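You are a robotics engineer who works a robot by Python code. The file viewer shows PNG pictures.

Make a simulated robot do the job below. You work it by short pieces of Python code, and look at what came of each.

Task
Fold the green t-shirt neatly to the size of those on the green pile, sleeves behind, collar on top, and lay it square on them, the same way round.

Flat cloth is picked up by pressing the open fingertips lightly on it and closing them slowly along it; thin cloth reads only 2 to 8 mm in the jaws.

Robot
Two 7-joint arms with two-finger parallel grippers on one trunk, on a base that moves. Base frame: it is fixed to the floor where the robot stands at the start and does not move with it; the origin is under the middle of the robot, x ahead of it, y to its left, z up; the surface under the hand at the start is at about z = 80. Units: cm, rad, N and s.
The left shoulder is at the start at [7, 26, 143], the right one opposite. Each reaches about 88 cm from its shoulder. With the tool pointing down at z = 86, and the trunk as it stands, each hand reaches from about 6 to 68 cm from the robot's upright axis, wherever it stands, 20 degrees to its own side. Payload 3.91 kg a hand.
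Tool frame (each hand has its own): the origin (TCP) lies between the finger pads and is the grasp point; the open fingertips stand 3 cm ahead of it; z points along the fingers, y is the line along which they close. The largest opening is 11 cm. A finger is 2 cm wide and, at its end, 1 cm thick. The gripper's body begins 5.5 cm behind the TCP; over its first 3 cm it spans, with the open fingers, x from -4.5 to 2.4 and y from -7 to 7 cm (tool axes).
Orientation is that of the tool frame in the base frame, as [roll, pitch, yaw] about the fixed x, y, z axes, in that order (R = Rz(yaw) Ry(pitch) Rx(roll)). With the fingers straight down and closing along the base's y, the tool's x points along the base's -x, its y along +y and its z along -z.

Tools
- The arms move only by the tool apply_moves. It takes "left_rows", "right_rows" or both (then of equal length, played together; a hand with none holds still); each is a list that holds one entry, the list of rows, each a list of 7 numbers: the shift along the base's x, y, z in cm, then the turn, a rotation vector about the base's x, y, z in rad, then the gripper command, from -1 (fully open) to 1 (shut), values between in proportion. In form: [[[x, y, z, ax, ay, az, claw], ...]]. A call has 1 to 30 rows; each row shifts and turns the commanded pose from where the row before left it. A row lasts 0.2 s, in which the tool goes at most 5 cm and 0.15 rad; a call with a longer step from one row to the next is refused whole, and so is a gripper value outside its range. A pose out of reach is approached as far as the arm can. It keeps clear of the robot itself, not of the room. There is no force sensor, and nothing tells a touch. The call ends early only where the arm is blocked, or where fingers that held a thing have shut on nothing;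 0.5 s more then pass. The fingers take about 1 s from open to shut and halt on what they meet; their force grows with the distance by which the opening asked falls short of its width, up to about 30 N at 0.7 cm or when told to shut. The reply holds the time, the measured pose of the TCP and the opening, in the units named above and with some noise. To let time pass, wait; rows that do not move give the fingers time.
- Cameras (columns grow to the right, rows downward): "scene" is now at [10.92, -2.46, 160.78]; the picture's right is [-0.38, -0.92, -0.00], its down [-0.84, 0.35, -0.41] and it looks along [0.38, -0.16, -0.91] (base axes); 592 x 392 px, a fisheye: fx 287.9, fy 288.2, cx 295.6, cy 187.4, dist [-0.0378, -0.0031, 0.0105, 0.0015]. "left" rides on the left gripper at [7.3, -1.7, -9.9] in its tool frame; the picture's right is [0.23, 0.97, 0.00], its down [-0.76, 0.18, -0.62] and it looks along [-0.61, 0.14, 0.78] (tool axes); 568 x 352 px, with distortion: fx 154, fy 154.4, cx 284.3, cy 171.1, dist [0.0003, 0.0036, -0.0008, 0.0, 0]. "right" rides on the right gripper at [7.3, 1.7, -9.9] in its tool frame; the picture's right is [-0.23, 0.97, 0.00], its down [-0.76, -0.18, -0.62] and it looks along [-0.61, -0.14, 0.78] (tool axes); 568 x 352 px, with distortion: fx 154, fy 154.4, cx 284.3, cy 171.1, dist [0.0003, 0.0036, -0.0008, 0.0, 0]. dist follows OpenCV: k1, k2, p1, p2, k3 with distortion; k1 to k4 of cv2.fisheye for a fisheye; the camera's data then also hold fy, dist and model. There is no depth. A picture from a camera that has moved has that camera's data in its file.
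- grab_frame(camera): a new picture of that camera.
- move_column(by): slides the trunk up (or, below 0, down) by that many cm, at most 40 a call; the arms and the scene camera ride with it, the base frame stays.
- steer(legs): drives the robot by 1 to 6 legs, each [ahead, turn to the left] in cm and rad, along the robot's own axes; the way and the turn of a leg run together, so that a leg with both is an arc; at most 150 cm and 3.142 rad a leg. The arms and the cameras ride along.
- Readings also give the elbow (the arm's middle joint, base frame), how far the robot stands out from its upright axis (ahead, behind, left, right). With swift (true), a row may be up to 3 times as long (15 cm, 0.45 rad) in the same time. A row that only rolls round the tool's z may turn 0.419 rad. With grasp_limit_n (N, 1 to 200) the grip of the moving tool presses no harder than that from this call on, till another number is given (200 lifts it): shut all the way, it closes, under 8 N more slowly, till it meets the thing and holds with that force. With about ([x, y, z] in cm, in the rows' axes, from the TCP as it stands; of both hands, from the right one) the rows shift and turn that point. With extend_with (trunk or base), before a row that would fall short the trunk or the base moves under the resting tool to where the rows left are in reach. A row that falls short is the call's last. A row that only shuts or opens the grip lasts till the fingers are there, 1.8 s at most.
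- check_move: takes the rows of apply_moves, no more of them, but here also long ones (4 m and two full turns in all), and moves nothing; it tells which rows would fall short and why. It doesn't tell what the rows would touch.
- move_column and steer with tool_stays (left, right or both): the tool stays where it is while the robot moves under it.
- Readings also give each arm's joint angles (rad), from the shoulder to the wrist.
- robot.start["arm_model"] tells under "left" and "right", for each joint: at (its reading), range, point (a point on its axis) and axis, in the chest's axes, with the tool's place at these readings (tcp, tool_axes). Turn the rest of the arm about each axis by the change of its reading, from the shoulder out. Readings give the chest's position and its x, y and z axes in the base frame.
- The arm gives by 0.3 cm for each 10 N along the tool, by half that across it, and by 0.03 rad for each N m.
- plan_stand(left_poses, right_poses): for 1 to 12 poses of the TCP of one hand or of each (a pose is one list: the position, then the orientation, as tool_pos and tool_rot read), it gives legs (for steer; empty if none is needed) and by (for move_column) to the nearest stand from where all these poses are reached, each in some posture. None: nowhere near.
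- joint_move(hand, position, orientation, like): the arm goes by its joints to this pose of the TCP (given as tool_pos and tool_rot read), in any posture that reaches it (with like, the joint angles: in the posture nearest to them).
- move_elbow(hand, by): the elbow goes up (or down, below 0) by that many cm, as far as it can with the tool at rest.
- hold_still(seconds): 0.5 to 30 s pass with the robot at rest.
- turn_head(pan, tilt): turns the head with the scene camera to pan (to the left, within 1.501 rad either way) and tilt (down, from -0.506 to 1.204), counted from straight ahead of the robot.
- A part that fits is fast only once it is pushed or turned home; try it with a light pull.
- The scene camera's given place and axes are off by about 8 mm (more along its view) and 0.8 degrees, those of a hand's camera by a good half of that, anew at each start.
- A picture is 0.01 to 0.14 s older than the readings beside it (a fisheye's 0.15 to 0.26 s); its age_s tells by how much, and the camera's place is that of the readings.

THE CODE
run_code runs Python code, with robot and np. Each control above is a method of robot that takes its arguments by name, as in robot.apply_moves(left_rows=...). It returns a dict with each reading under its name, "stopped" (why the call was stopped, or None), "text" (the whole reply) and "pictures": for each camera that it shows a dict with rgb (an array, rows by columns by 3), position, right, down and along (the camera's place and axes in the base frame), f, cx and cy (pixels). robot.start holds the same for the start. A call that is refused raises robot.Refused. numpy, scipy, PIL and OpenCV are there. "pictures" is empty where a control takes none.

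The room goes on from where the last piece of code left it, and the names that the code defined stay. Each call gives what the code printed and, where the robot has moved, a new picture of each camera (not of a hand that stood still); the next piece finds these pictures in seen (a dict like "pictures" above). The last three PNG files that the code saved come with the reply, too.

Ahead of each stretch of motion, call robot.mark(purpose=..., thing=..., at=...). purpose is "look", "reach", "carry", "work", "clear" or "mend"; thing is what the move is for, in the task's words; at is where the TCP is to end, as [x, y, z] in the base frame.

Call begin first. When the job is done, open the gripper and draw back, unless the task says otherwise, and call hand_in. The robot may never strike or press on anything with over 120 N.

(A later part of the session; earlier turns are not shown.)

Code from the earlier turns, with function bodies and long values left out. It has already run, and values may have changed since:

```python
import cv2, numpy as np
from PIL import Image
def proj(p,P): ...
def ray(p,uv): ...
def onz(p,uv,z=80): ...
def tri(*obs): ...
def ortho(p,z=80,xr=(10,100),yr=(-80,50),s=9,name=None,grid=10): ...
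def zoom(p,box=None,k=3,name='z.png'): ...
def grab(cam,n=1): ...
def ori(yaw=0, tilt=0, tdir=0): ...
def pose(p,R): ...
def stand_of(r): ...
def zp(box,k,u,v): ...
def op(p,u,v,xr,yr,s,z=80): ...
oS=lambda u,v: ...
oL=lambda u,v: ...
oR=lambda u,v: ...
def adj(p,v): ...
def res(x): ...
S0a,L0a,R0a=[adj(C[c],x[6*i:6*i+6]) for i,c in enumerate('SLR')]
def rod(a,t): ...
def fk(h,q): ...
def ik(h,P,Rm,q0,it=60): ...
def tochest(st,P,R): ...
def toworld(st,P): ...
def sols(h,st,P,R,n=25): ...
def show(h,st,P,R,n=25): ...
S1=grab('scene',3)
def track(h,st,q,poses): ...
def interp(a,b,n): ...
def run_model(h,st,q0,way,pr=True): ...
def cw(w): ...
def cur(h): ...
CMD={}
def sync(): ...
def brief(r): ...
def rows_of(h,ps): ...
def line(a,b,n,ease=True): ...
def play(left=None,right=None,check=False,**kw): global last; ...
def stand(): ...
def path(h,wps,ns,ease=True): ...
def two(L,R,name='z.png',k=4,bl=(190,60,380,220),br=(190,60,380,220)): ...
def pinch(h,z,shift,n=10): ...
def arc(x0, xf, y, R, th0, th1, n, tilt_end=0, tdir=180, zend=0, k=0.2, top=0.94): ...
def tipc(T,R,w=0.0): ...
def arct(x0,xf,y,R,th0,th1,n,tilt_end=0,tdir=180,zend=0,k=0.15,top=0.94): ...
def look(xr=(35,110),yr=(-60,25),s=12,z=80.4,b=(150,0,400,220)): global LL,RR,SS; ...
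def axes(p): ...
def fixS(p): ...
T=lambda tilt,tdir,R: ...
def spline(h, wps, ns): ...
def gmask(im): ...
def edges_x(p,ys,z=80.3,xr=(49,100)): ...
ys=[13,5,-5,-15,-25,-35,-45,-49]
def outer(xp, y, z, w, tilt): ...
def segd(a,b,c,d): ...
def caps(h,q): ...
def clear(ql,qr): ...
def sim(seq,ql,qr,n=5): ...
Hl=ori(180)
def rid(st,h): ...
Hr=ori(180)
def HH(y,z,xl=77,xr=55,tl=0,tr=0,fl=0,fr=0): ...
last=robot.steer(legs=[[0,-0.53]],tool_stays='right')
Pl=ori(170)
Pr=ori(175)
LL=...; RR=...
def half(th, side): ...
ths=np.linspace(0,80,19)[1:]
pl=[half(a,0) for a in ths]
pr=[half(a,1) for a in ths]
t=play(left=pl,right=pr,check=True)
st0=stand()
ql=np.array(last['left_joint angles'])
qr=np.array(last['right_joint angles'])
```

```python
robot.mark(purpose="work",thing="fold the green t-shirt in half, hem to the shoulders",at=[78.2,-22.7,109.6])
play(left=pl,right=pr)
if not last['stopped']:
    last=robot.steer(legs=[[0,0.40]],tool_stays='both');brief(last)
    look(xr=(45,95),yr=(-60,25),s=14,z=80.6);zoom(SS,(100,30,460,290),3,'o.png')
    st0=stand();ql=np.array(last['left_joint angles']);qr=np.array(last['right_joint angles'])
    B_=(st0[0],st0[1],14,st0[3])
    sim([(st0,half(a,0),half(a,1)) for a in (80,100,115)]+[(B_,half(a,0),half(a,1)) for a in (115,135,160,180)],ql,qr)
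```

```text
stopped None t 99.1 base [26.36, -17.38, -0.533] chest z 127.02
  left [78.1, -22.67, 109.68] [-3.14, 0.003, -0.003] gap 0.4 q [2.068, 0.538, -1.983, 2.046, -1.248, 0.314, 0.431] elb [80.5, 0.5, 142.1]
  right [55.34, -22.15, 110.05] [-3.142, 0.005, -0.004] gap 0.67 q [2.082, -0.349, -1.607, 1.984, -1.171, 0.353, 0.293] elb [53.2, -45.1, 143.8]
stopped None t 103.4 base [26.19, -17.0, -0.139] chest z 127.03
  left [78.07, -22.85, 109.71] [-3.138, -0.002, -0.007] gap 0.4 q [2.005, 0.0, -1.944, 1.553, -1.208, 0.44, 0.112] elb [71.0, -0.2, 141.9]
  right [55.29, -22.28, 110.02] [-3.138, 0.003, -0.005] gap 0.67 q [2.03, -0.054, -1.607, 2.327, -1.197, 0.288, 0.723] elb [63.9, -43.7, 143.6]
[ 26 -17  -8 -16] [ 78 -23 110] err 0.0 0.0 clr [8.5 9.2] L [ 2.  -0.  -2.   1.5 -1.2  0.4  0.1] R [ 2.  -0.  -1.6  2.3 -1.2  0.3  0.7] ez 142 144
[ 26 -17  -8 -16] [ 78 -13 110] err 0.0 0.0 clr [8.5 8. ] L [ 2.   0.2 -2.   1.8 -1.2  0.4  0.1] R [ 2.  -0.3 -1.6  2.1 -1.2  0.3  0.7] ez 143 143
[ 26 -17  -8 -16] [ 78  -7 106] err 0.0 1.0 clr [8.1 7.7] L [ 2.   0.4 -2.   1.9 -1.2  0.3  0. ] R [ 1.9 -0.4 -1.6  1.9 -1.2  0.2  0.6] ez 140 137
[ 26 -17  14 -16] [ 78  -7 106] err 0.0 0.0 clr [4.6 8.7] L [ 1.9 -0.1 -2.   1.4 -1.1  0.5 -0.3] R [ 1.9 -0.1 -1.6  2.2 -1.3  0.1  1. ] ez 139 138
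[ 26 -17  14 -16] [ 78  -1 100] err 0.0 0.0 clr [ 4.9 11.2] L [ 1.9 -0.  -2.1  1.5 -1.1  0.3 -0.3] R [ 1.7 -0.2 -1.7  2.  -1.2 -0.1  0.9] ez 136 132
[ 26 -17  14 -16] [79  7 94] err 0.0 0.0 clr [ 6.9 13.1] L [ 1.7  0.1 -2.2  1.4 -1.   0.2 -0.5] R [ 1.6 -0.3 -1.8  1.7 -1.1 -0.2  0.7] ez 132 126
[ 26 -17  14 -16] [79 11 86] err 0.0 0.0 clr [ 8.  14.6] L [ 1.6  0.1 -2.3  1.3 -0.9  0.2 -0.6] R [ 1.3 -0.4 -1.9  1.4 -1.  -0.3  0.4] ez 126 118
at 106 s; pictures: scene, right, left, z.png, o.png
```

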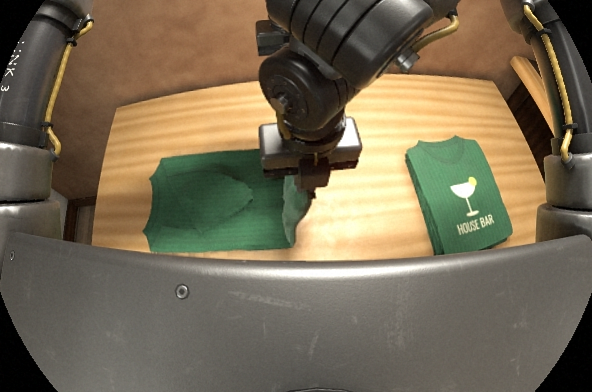

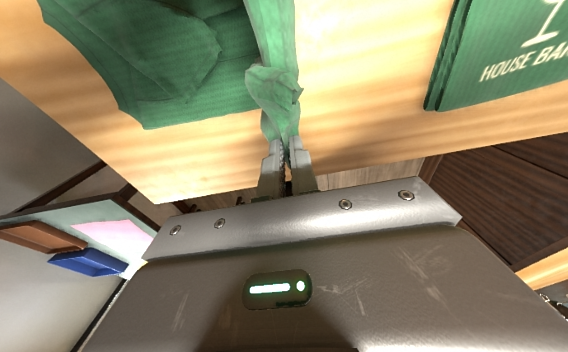

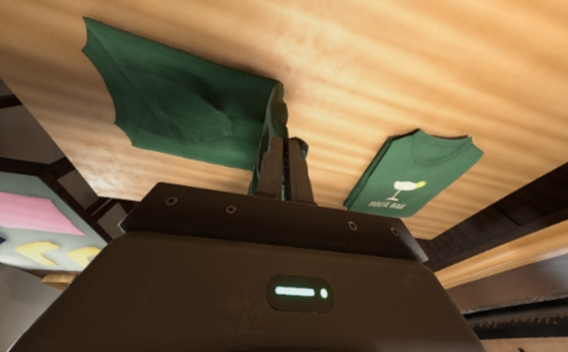

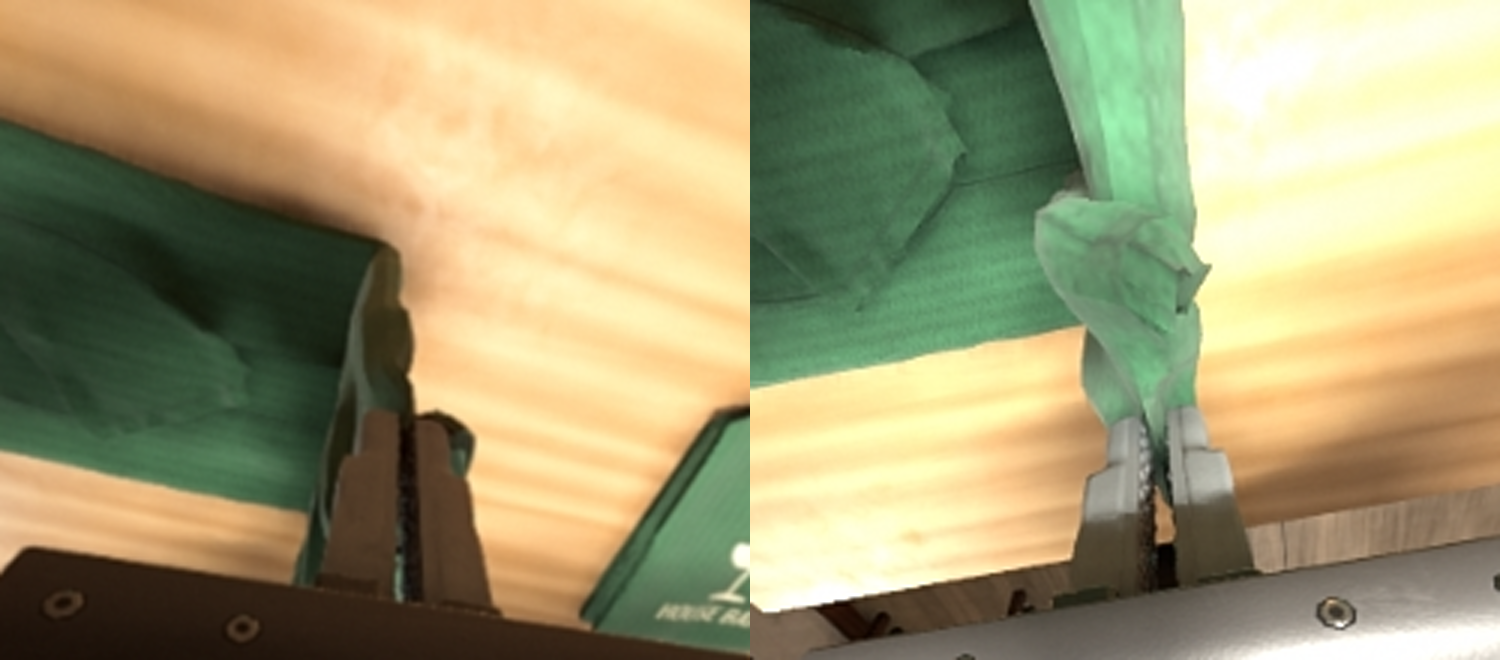

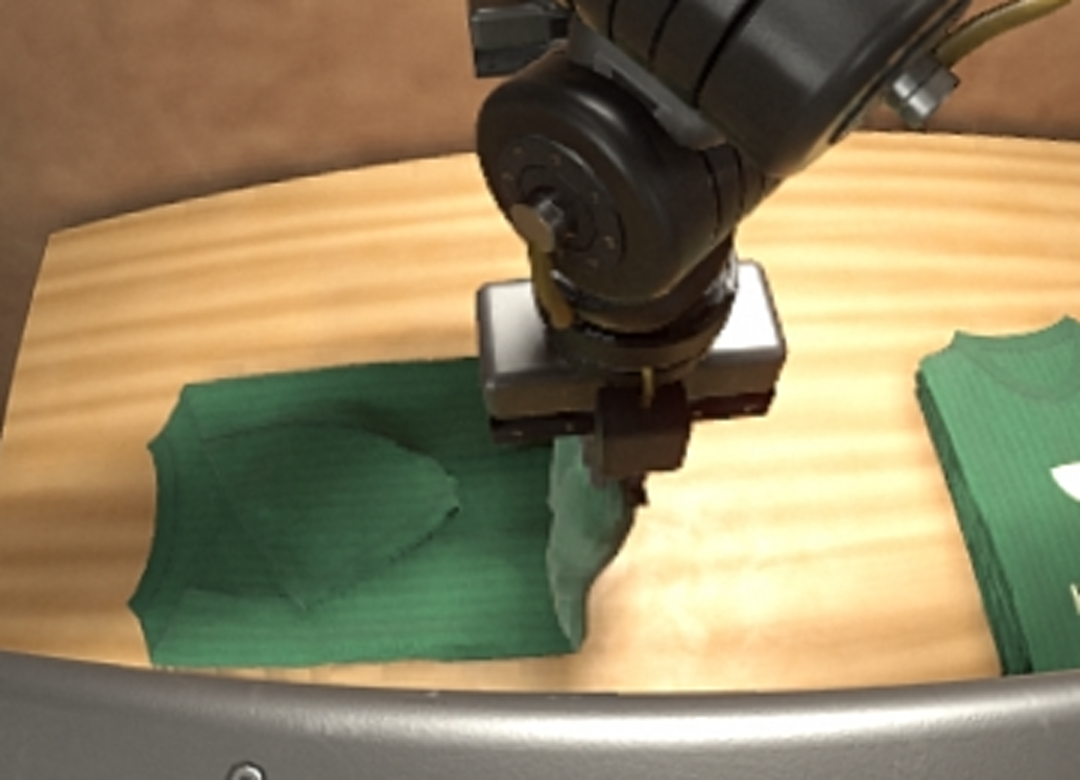

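```python
sync()
Sx=grab('scene',4);ortho(fixS(Sx),z=80.5,xr=(45,95),yr=(-30,25),s=16,grid=5,name='o2.png')
robot.mark(purpose="work",thing="fold the green t-shirt in half, hem to the shoulders",at=[78.7,10.9,85.8])
ths=np.linspace(80,110,8)[1:]
pl=[half(a,0) for a in ths];pr=[half(a,1) for a in ths]
t=play(left=pl,right=pr,check=True)
if 'every row' in t:
    play(left=pl,right=pr)
    last=robot.steer(legs=[[0,0.37]],tool_stays='both');brief(last);sync()
    ths=np.linspace(110,180,18)[1:]
    pl=[half(a,0) for a in ths];pr=[half(a,1) for a in ths]
    t=play(left=pl,right=pr,check=True)
    if 'every row' in t and not last['stopped']:
        play(left=pl,right=pr)
    look(xr=(45,95),yr=(-30,25),s=16,z=81)
```

```text
every row is in reach
stopped None t 112.6 base [26.19, -17.0, -0.139] chest z 127.12
  left [78.45, -8.68, 107.55] [3.138, 0.002, 0.0] gap 0.4 q [2.004, 0.361, -2.005, 1.874, -1.187, 0.307, 0.054] elb [71.7, 13.4, 141.2]
  right [55.5, -8.15, 107.9] [-3.072, -0.002, -0.002] gap 0.67 q [1.993, -0.379, -1.627, 1.936, -1.169, 0.244, 0.66] elb [62.9, -31.7, 140.9]
stopped None t 116.8 base [26.67, -17.06, 0.235] chest z 127.05
  left [78.46, -8.5, 107.53] [-3.14, 0.003, -0.002] gap 0.4 q [1.974, -0.152, -2.005, 1.382, -1.154, 0.483, -0.257] elb [62.8, 9.3, 140.4]
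  right [55.45, -8.11, 107.96] [-3.068, 0.0, 0.005] gap 0.67 q [1.967, -0.101, -1.644, 2.253, -1.194, 0.171, 1.044] elb [71.2, -26.4, 141.3]
every row is in reach
stopped None t 121.3 base [26.67, -17.06, 0.235] chest z 127.08
  left [78.61, 10.84, 85.83] [-3.14, 0.002, -0.004] gap 0.4 q [1.585, 0.182, -2.229, 1.337, -0.934, 0.155, -0.604] elb [62.9, 22.6, 125.7]
  right [55.65, 10.92, 85.65] [-2.831, -0.005, 0.002] gap 0.65 q [1.316, -0.394, -1.902, 1.421, -1.019, -0.339, 0.41] elb [66.8, -16.8, 117.6]
at 121 s; pictures: scene, right, left, o2.png, o.png, z.png
```

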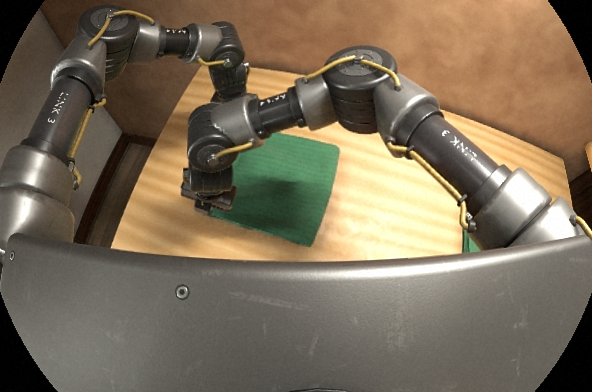

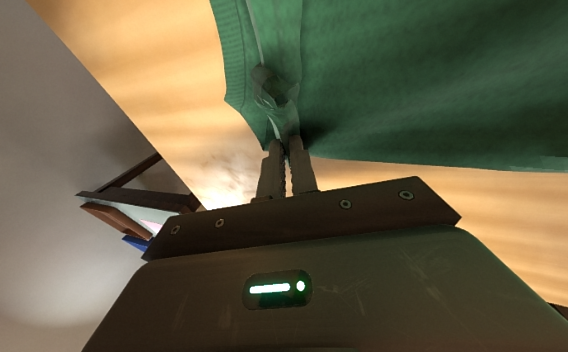

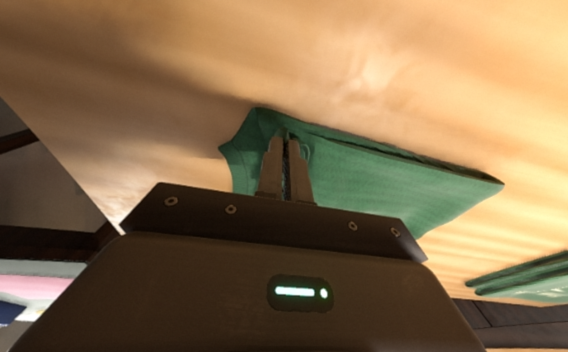

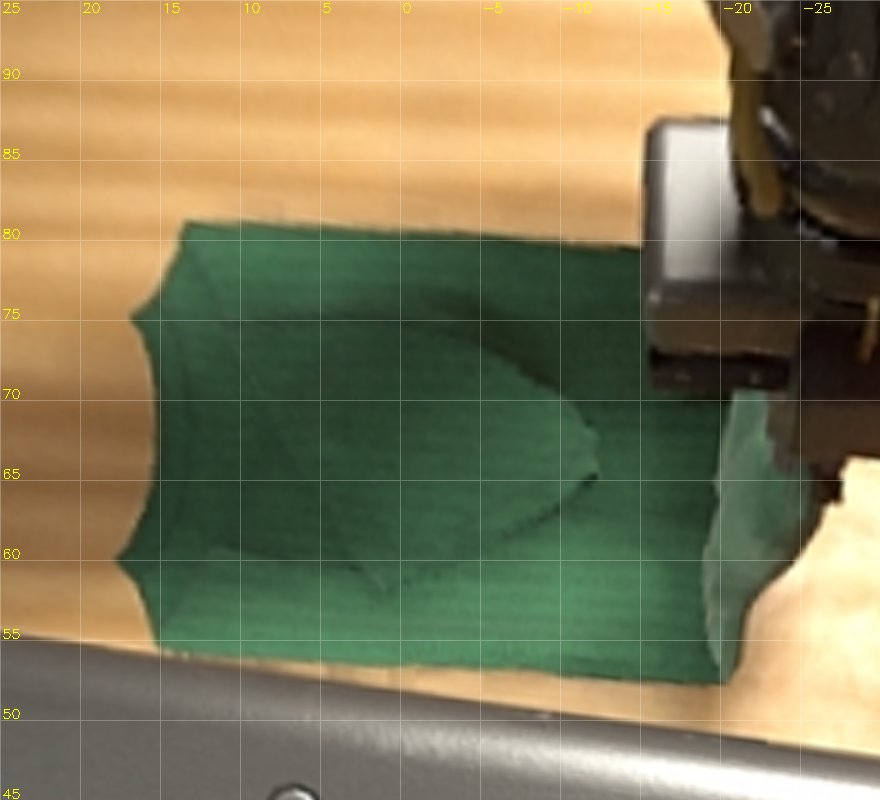

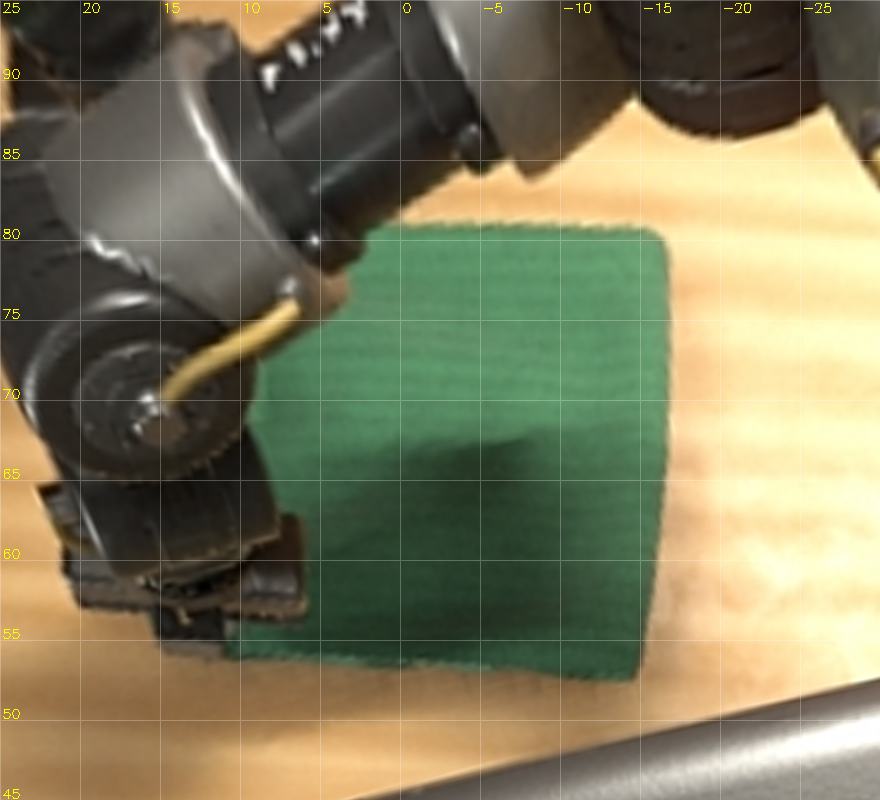

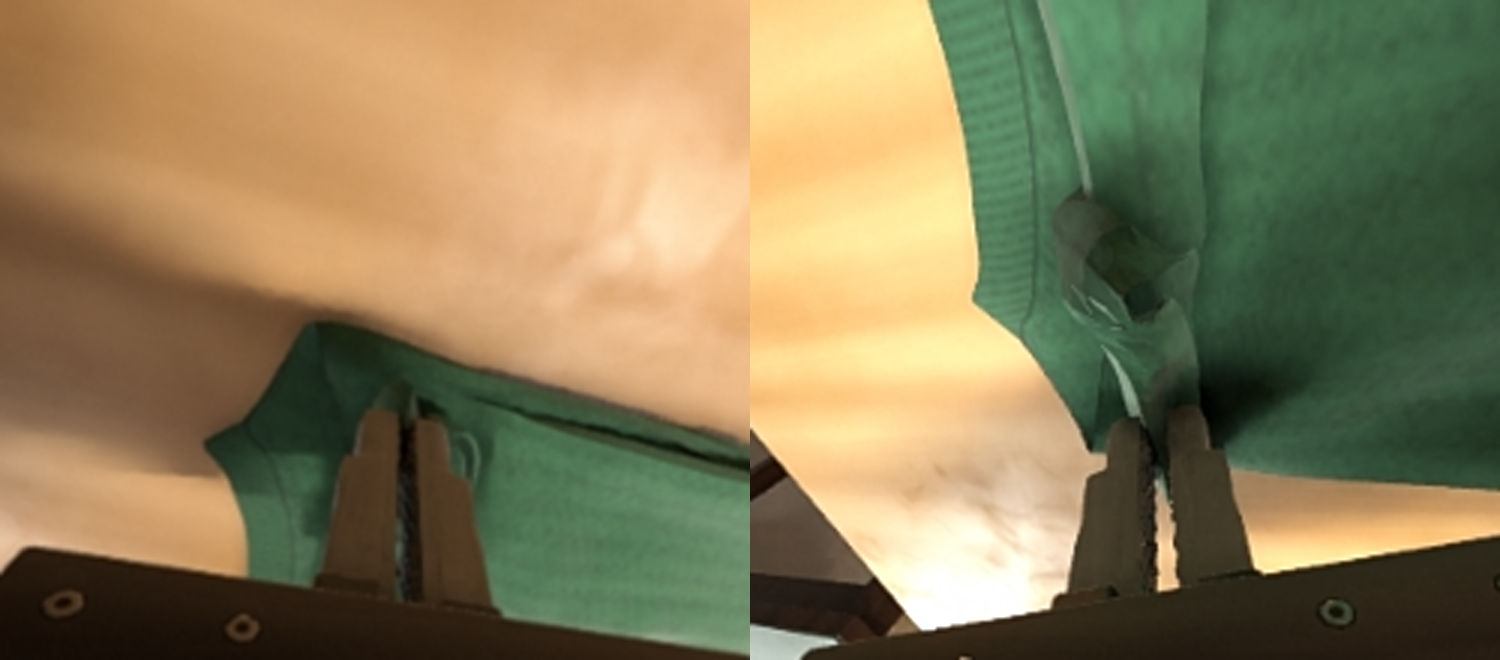

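```python
robot.mark(purpose="clear",thing="let go of the hem of the green t-shirt",at=[78.7,13,91])
pl=spline('left',[tipc((78.8,13.8,82.9),T(3,90,Hl),4.5),tipc((78.8,15.5,84.2),T(6,90,Hl),4.5),tipc((78.5,13,88),T(4,90,Hl),4.5)],[6,4,4])
pr=spline('right',[tipc((55.9,14.7,83.7),T(24,90,Hl),4.5),tipc((55.9,16.4,85),T(28,90,Hl),4.5),tipc((55.9,13.5,88.5),T(22,90,Hl),4.5)],[6,4,4])
pl+=[p for p in line(pl[-1],tipc((77.5,-8,88),ori(177),5),9)];pr+=[p for p in line(pr[-1],tipc((55.5,-7,88),ori(177),5),9)]
t=play(left=pl,right=pr,check=True)
```

```text
every row is in reach
at 121 s; pictures: scene
```

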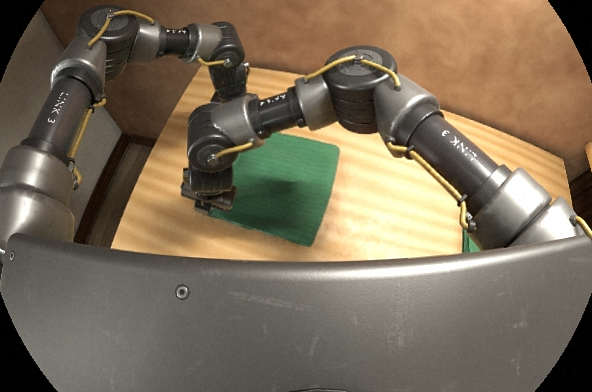

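```python
robot.mark(purpose="clear",thing="let go of the hem of the green t-shirt",at=[77.5,-8,91])
play(left=pl,right=pr)
look(xr=(45,95),yr=(-30,25),s=16,z=81)
ims=[ortho(p,z=81,xr=(46,86),yr=(-22,22),s=16,grid=5) for p in (LL,RR)]
Image.fromarray(np.hstack(ims)).save('o2.png')
```

```text
stopped None t 126.6 base [26.67, -17.06, 0.235] chest z 127.22
  left [77.51, -8.01, 90.98] [-3.14, 0.002, -0.052] gap 4.97 q [1.613, -0.157, -2.053, 1.297, -1.112, 0.168, -0.374] elb [65.2, 9.7, 127.3]
  right [55.47, -7.08, 91.0] [3.138, 0.003, -0.051] gap 4.9 q [1.581, -0.236, -1.965, 2.005, -1.203, -0.15, 0.923] elb [71.7, -21.4, 126.4]
at 127 s; pictures: scene, right, left, o.png, z.png, o2.png
```

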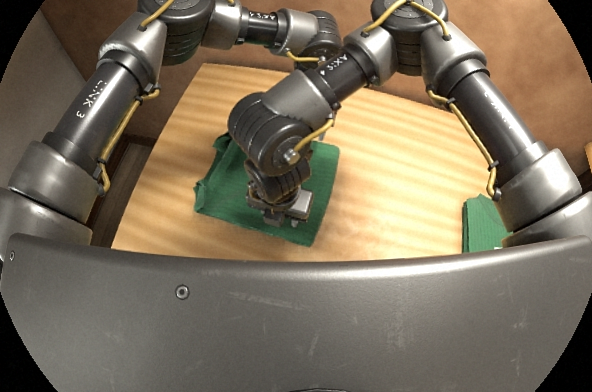

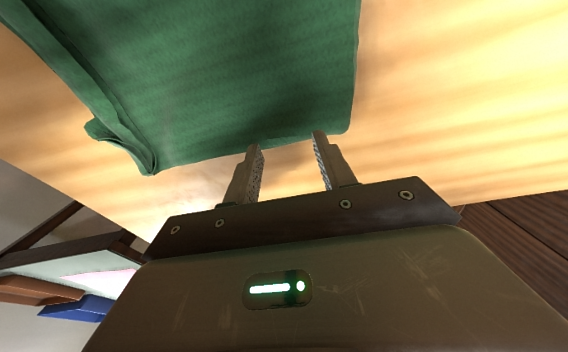

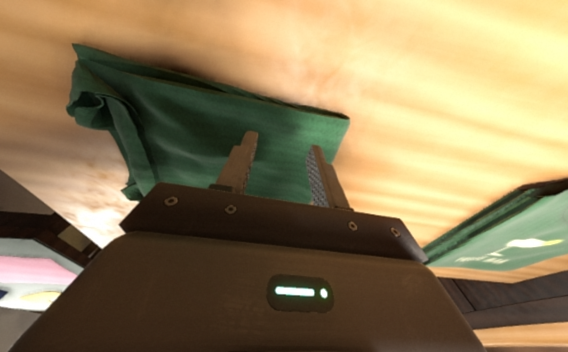

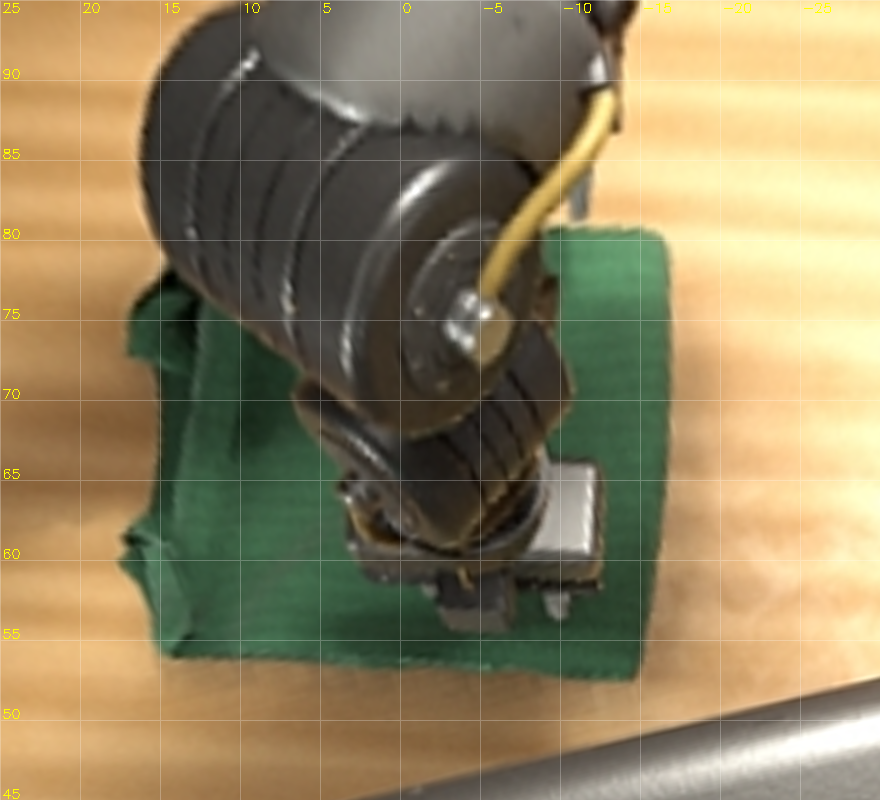

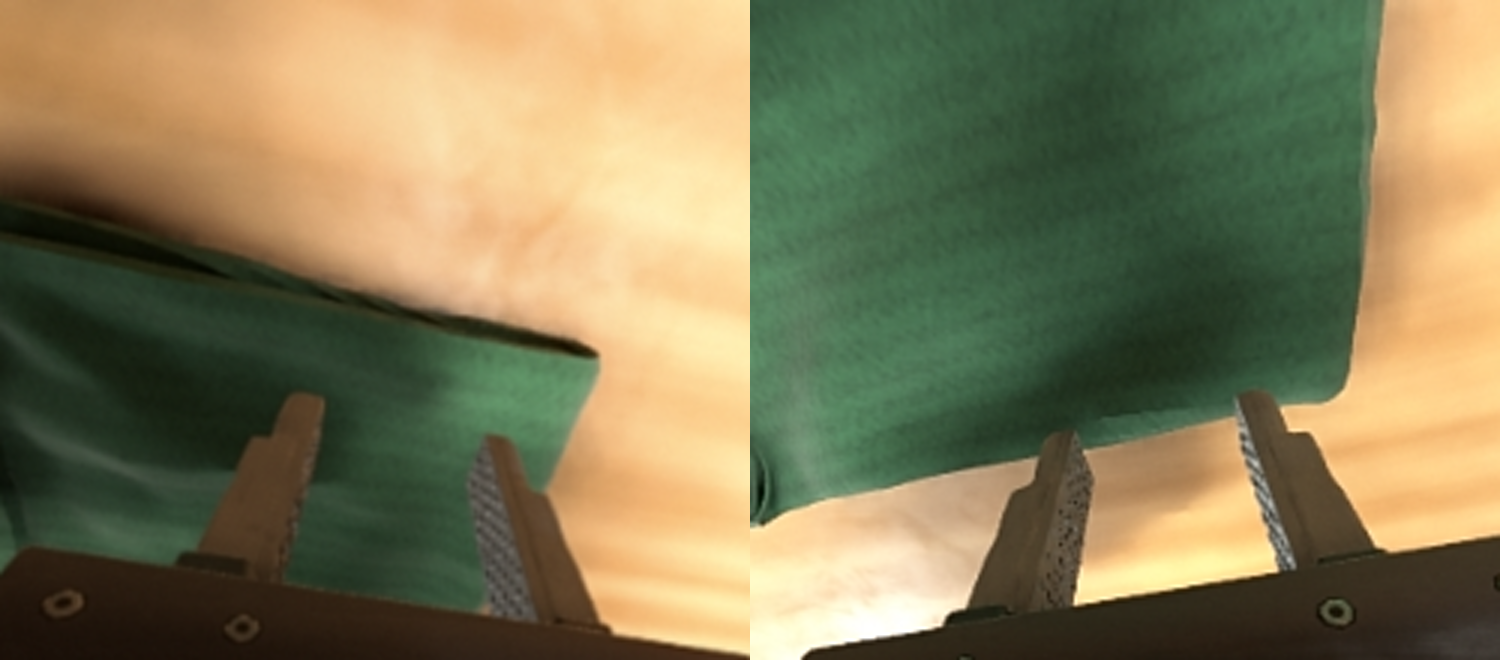

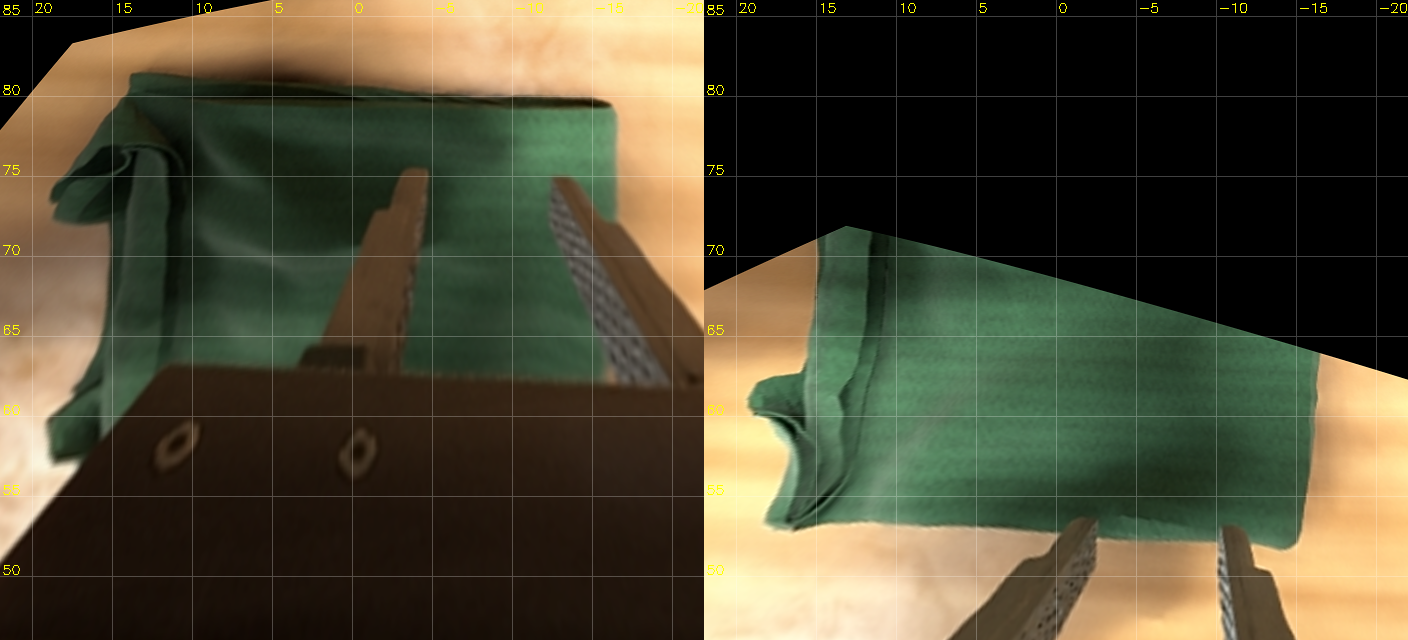

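```python
for nm,p,uv in [('S0',S0a,[(440,28),(470,55),(490,72)]),('S1',fixS(S1),[(340,137),(450,162)]),('Sx',fixS(Sx),[(513,68),(530,105),(545,150)])]:
    for z in (100,110): print(nm,z,onz(p,uv,z).round(0).tolist())
st0=stand();ql=np.array(last['left_joint angles']);qr=np.array(last['right_joint angles'])
def pair(c,ang,z,tilt=0,tdir=0,d=10.3,w=0.0):
    # both tips about centre c; ang = azimuth from the right hand to the left hand
    u=np.array([np.cos(np.radians(ang)),np.sin(np.radians(ang))]);R=T(tilt,tdir,ori(180+ang))
    return tipc(np.r_[np.array(c)+d*u,z],R,w),tipc(np.r_[np.array(c)-d*u,z],R,w)
U=(st0[0],st0[1],st0[2],0)
ql,qr=sim([(st0,CMD['left'],CMD['right']),(st0,*pair((66.2,-14.2),-3,81)),(st0,*pair((66.2,-8),-3,92)),(st0,*pair((66.2,-4),-3,103)),(U,*pair((66.2,-4),-3,119)),(U,*pair((70,-5),50,119)),(U,*pair((72,-6),103,119,10,13))],ql,qr)
for F in [(11,-57,-8,0),(8,-57,-8,0),(8,-60,0,0)]:
    print()
    c=toworld(F,[46.5,0,0])[:2]
    sim([(F,*pair(c,90+F[2],119,10,F[2])),(F,*pair((81,-67),92,118,20)),(F,*pair((75,-67),92,109,20)),(F,*pair((60,-67.5),92,96,22)),(F,*pair((44.5,-68),92,85,28)),(F,*pair((39,-68),92,85,20)),(F,*pair((37,-68),92,95,10))],ql,qr)
```

```text
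S0 100 [[84.0, -101.0, 100.0], [65.0, -103.0, 100.0], [55.0, -106.0, 100.0]]
S0 110 [[72.0, -85.0, 110.0], [56.0, -86.0, 110.0], [48.0, -89.0, 110.0]]
S1 100 [[11.0, -111.0, 100.0], [-37.0, -107.0, 100.0]]
S1 110 [[10.0, -95.0, 110.0], [-30.0, -91.0, 110.0]]
Sx 100 [[92.0, -100.0, 100.0], [76.0, -96.0, 100.0], [60.0, -91.0, 100.0]]
Sx 110 [[80.0, -82.0, 110.0], [67.0, -79.0, 110.0], [55.0, -75.0, 110.0]]
[ 27 -17  13 -16] [78 -8 91] err 0.0 0.0 clr [ 3.  11.4] L [ 1.6 -0.2 -2.   1.3 -1.1  0.2 -0.4] R [ 1.6 -0.2 -2.   2.  -1.2 -0.2  0.9] ez 127 126
[ 27 -17  13 -16] [ 76 -15  84] err 0.0 0.0 clr [ 0.4 10.4] L [ 1.4 -0.4 -2.1  1.  -1.1  0.2 -0.4] R [ 1.4 -0.1 -2.1  2.1 -1.1 -0.4  0.9] ez 121 120
[ 27 -17  13 -16] [76 -9 95] err 0.0 0.0 clr [ 0.7 10.5] L [ 1.7 -0.1 -2.   1.4 -1.2  0.2 -0.3] R [ 1.7 -0.2 -1.9  2.1 -1.2 -0.1  1. ] ez 130 130
[ 27 -17  13 -16] [ 76  -5 106] err 0.0 0.0 clr [ 2.4 11.3] L [ 1.9 -0.  -1.9  1.5 -1.3  0.3 -0.3] R [ 1.9 -0.2 -1.7  2.  -1.3  0.2  1. ] ez 138 139
[ 27 -17  13   0] [ 76  -5 122] err 0.0 0.0 clr [ 3.8 11.3] L [ 1.9 -0.  -1.9  1.5 -1.3  0.3 -0.3] R [ 1.9 -0.2 -1.7  2.  -1.3  0.2  1. ] ez 154 155
[ 27 -17  13   0] [ 77   3 122] err 0.0 0.0 clr [ 4.  12.4] L [ 1.8  0.2 -1.8  1.6 -1.4  0.3  0.5] R [ 1.9  0.1 -1.8  2.2 -1.2  0.2 -0.1] ez 152 156
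[ 27 -17  13   0] [ 69   4 122] err 0.0 0.0 clr [ 4.  16.7] L [ 1.8  0.3 -1.7  2.1 -1.4  0.   1.8] R [ 2.   0.2 -1.9  2.1 -1.2  0.  -1.3] ez 152 156

[ 11 -57  -8   0] [ 58 -53 122] err 0.0 0.0 clr [ 6.1 22. ] L [ 1.8  0.3 -1.7  2.1 -1.4  0.   1.8] R [ 2.   0.2 -1.9  2.1 -1.2  0.  -1.3] ez 152 156
[ 11 -57  -8   0] [ 80 -57 121] err 0.0 0.0 clr [ 6.  25.4] L [ 1.8  0.1 -1.9  1.2 -1.3 -0.1  1.2] R [ 1.8  0.1 -2.1  1.1 -1.   0.2 -2.3] ez 149 151
[ 11 -57  -8   0] [ 74 -57 112] err 0.0 0.0 clr [ 6.1 26.9] L [ 1.6  0.1 -1.9  1.4 -1.2 -0.3  1.4] R [ 1.7  0.2 -2.1  1.4 -0.9 -0.1 -2.1] ez 144 146
[ 11 -57  -8   0] [ 59 -57  99] err 0.0 0.0 clr [ 6.1 21.4] L [ 1.4  0.1 -2.   1.7 -1.3 -0.7  1.9] R [ 1.5  0.3 -2.2  1.8 -0.8 -0.6 -1.9] ez 134 138
[ 11 -57  -8   0] [ 43 -58  88] err 0.0 0.0 clr [ 5.8 10.2] L [ 1.  -0.3 -2.4  1.7 -1.4 -1.   2.5] R [ 1.2  0.3 -2.5  2.  -0.4 -1.2 -2. ] ez 123 126
[ 11 -57  -8   0] [ 38 -58  88] err 0.0 0.0 clr [5.9 7.6] L [ 1.  -0.3 -2.3  1.8 -1.4 -0.9  2.5] R [ 1.1  0.3 -2.3  2.  -0.7 -1.1 -1.9] ez 122 124
[ 11 -57  -8   0] [ 36 -58  98] err 0.0 0.0 clr [3.9 3.4] L [ 1.3 -0.3 -2.2  2.1 -1.4 -0.6  2.7] R [ 1.3  0.2 -2.2  2.4 -1.3 -0.9 -1.2] ez 131 130

[  8 -57  -8   0] [ 55 -53 122] err 0.0 0.0 clr [ 6.1 22. ] L [ 1.8  0.3 -1.7  2.1 -1.4  0.   1.8] R [ 2.   0.2 -1.9  2.1 -1.2  0.  -1.3] ez 152 156
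[  8 -57  -8   0] [ 80 -57 121] err 0.0 0.0 clr [ 6.  25.7] L [ 1.7  0.  -1.9  1.  -1.2  0.   1.1] R [ 1.8 -0.  -2.2  0.8 -1.   0.3 -2.4] ez 148 149
[  8 -57  -8   0] [ 74 -57 112] err 0.0 0.0 clr [ 6.1 26.4] L [ 1.6  0.1 -1.9  1.3 -1.2 -0.2  1.3] R [ 1.7  0.1 -2.1  1.2 -0.9 -0.  -2.2] ez 143 146
[  8 -57  -8   0] [ 59 -57  99] err 0.0 0.0 clr [ 6.1 24.4] L [ 1.4  0.1 -2.   1.7 -1.2 -0.6  1.8] R [ 1.5  0.3 -2.2  1.7 -0.8 -0.5 -2. ] ez 134 138
[  8 -57  -8   0] [ 43 -58  88] err 0.0 0.0 clr [ 6.1 13.2] L [ 1.  -0.1 -2.2  1.6 -1.4 -1.   2.2] R [ 1.2  0.3 -2.4  1.9 -0.4 -1.1 -2.1] ez 122 127
[  8 -57  -8   0] [ 38 -58  88] err 0.0 0.0 clr [ 6.1 10.6] L [ 1.  -0.1 -2.2  1.7 -1.4 -0.9  2.3] R [ 1.1  0.3 -2.3  2.  -0.7 -1.1 -1.9] ez 121 125
[  8 -57  -8   0] [ 36 -58  98] err 0.0 0.0 clr [5.1 6.4] L [ 1.3 -0.2 -2.1  2.1 -1.4 -0.6  2.5] R [ 1.3  0.3 -2.2  2.3 -1.2 -0.8 -1.4] ez 131 133

[  8 -60   0   0] [ 54 -50 122] err 0.0 0.0 clr [ 6.1 22. ] L [ 1.8  0.3 -1.7  2.1 -1.4  0.   1.8] R [ 2.   0.2 -1.9  2.1 -1.2  0.  -1.3] ez 152 156
[  8 -60   0   0] [ 80 -57 121] err 0.0 0.0 clr [ 6.1 25.2] L [ 1.7 -0.2 -1.9  0.7 -1.2  0.1  1. ] R [ 1.8  0.2 -2.1  1.1 -1.   0.2 -2.2] ez 148 151
[  8 -60   0   0] [ 74 -57 112] err 0.0 0.0 clr [ 6.1 25.6] L [ 1.6 -0.  -1.9  1.1 -1.2 -0.2  1.2] R [ 1.7  0.3 -2.1  1.4 -1.  -0.1 -2.1] ez 143 147
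[  8 -60   0   0] [ 59 -57  99] err 0.0 0.0 clr [ 6.1 24.8] L [ 1.4  0.  -2.   1.6 -1.1 -0.6  1.6] R [ 1.5  0.4 -2.2  1.8 -0.9 -0.6 -1.8] ez 134 138
[  8 -60   0   0] [ 43 -58  88] err 0.0 0.0 clr [ 6.1 13.5] L [ 1.  -0.1 -2.2  1.6 -1.3 -1.1  2. ] R [ 1.1  0.3 -2.4  1.9 -0.7 -1.2 -1.8] ez 122 125
[  8 -60   0   0] [ 38 -58  88] err 0.0 0.0 clr [ 6.1 10.9] L [ 1.  -0.1 -2.2  1.7 -1.4 -1.   2.1] R [ 1.1  0.3 -2.3  2.  -0.9 -1.2 -1.6] ez 121 123
[  8 -60   0   0] [ 36 -58  98] err 0.0 0.0 clr [3.5 6.6] L [ 1.3 -0.2 -2.1  2.1 -1.4 -0.6  2.4] R [ 1.3  0.3 -2.2  2.3 -1.4 -0.8 -1. ] ez 130 130
at 127 s; pictures: none, as the robot has not moved
```

```python
robot.mark(purpose="reach",thing="the folded end of the green t-shirt",at=[76.4,-14.3,84])
Ql=ori(180);Qr=ori(175)
pl=spline('left',[tipc((76.5,-14.25,84),Ql,4.1),tipc((76.5,-14.25,80.8),Ql,4.1)],[6,5]);pr=spline('right',[tipc((55.9,-13.3,84),Qr,4.1),tipc((55.9,-13.3,80.8),Qr,4.1)],[6,5])
t=play(left=pl,right=pr,check=True)
if 'every row' in t:
    play(left=pl,right=pr);LL=grab('left',2);RR=grab('right',2);two(LL,RR)
```

```text
every row is in reach
stopped None t 129.5 base [26.67, -17.06, 0.235] chest z 127.22
  left [76.5, -14.31, 83.91] [-3.138, 0.002, -0.003] gap 4.1 q [1.443, -0.344, -2.124, 1.035, -1.072, 0.145, -0.356] elb [64.1, 2.7, 121.2]
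  right [55.81, -13.35, 83.9] [-3.138, 0.0, -0.086] gap 4.19 q [1.415, -0.11, -2.117, 2.053, -1.159, -0.379, 0.873] elb [73.3, -26.0, 119.9]
at 131 s; pictures: scene, right, left, z.png
```

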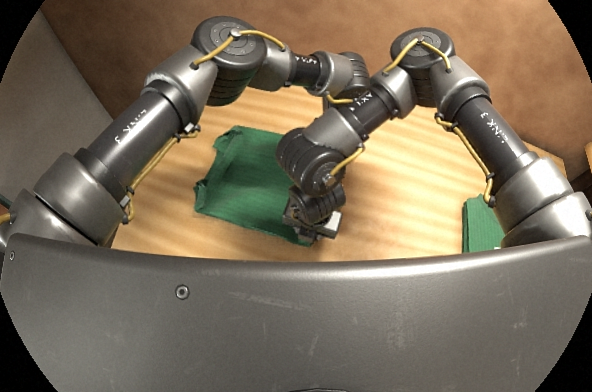

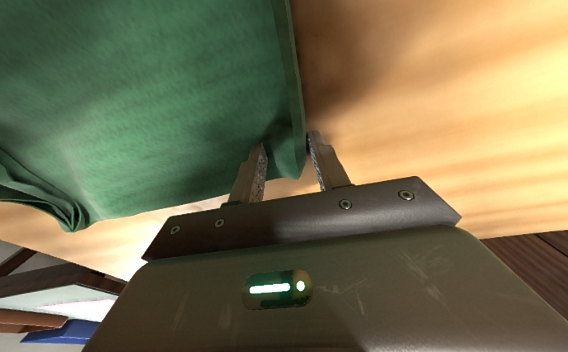

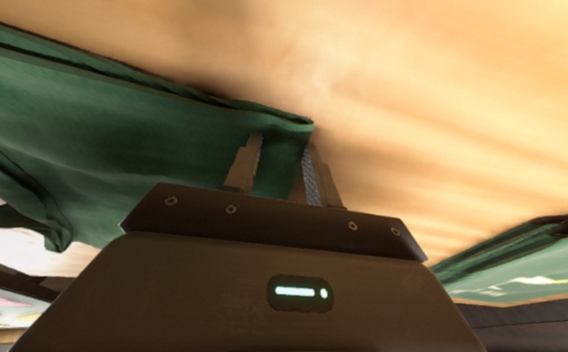

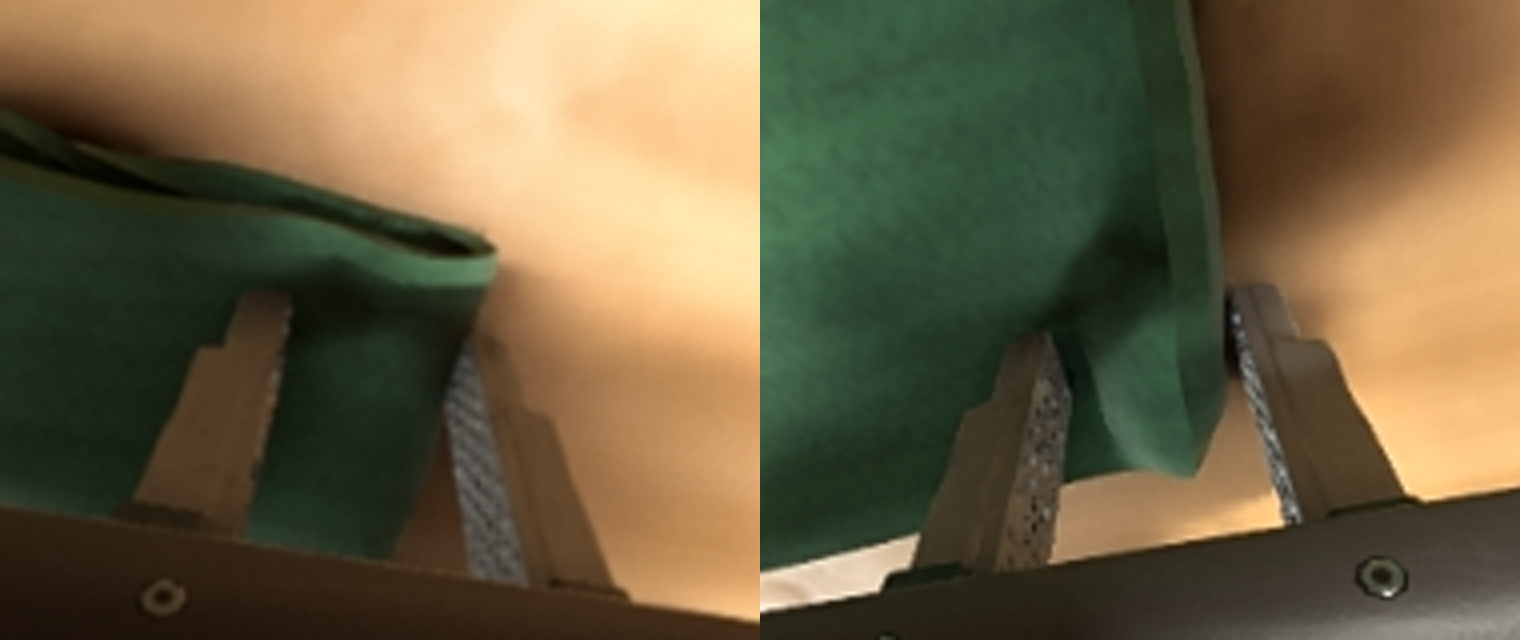

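```python
robot.mark(purpose="reach",thing="pinch the folded end of the green t-shirt",at=[76.5,-13,83.8])
def inner(Pin,R0_,w,tilt):
    # pose that keeps the tip of the +y finger's pad at Pin
    R=T(tilt,90,R0_);yv=R.as_matrix()[:,1];yv=yv*np.sign(yv[1])
    return tipc(np.array(Pin)-yv*max(w,0.9)/2,R,w)
Pil=(76.5,-12.2,80.78);Pir=(56.08,-11.26,80.78)
ws=[4.1,4.1]+list(np.linspace(4.1,0,12)[1:])+[0,0];ts=[3,6]+[6]*13
pl=[inner(Pil,Ql,w,t_) for w,t_ in zip(ws,ts)];pr=[inner(Pir,Qr,w,t_) for w,t_ in zip(ws,ts)]
t=play(left=pl,right=pr,check=True)
if 'every row' in t:
    play(left=pl,right=pr);LL=grab('left',2);RR=grab('right',2);two(LL,RR)
```

```text
every row is in reach
stopped None t 140.0 base [26.67, -17.06, 0.235] chest z 127.09
  left [76.37, -13.08, 83.84] [-3.035, -0.003, -0.004] gap 0.81 q [1.367, -0.358, -1.976, 0.925, -1.283, -0.01, -0.478] elb [63.5, 1.8, 118.9]
  right [56.06, -12.11, 83.88] [-3.037, 0.01, -0.091] gap 0.79 q [1.408, -0.066, -2.112, 2.072, -1.084, -0.461, 0.819] elb [73.9, -27.6, 119.5]
at 140 s; pictures: scene, right, left, z.png
```

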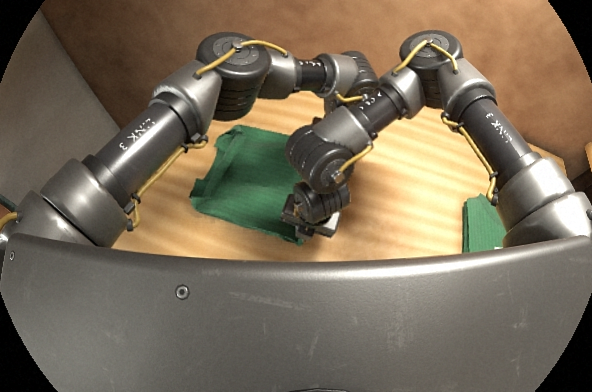

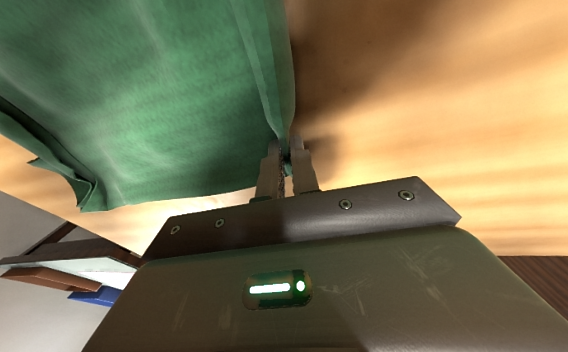

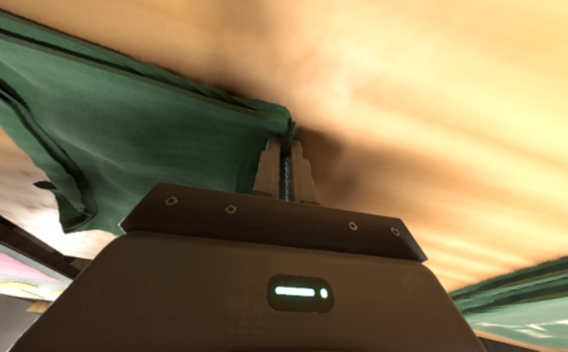

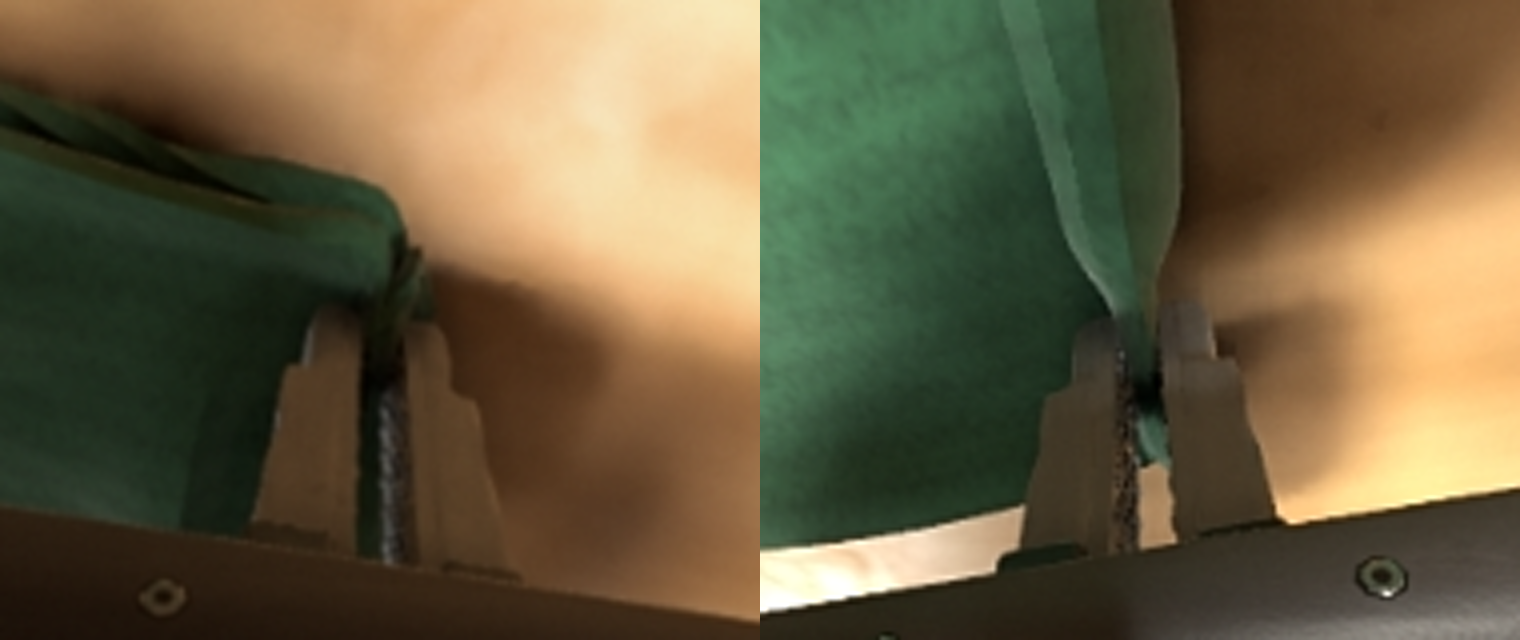

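```python
robot.mark(purpose="carry",thing="the folded green t-shirt, lifted by its fold",at=[76.5,-3,122])
def both(wps,ns,**k):
    return spline('left',[w[0] for w in wps],ns),spline('right',[w[1] for w in wps],ns)
DD=10.25
pl,pr=both([pair((66.3,-10.5),-2.7,84.5,4,90,DD),pair((66.4,-5),-2.7,93,2,90,DD),pair((66.6,-1.5),-2.7,103,0,90,DD)],[4,6,8])
t=play(left=pl,right=pr,check=True)
if 'every row' in t:
    play(left=pl,right=pr)
    look();zoom(SS,(100,30,460,290),3,'o.png')
```

```text
every row is in reach
stopped None t 144.8 base [26.67, -17.06, 0.235] chest z 127.15
  left [76.85, -2.06, 105.97] [3.138, 0.003, -0.049] gap 0.79 q [1.927, 0.033, -1.97, 1.56, -1.185, 0.365, -0.328] elb [62.6, 16.31, 139.3]
  right [56.28, -1.08, 106.04] [-3.138, 0.002, -0.051] gap 0.76 q [1.937, -0.276, -1.712, 1.918, -1.218, 0.248, 0.927] elb [68.6, -20.4, 139.5]
at 145 s; pictures: scene, right, left, z.png, o.png
```

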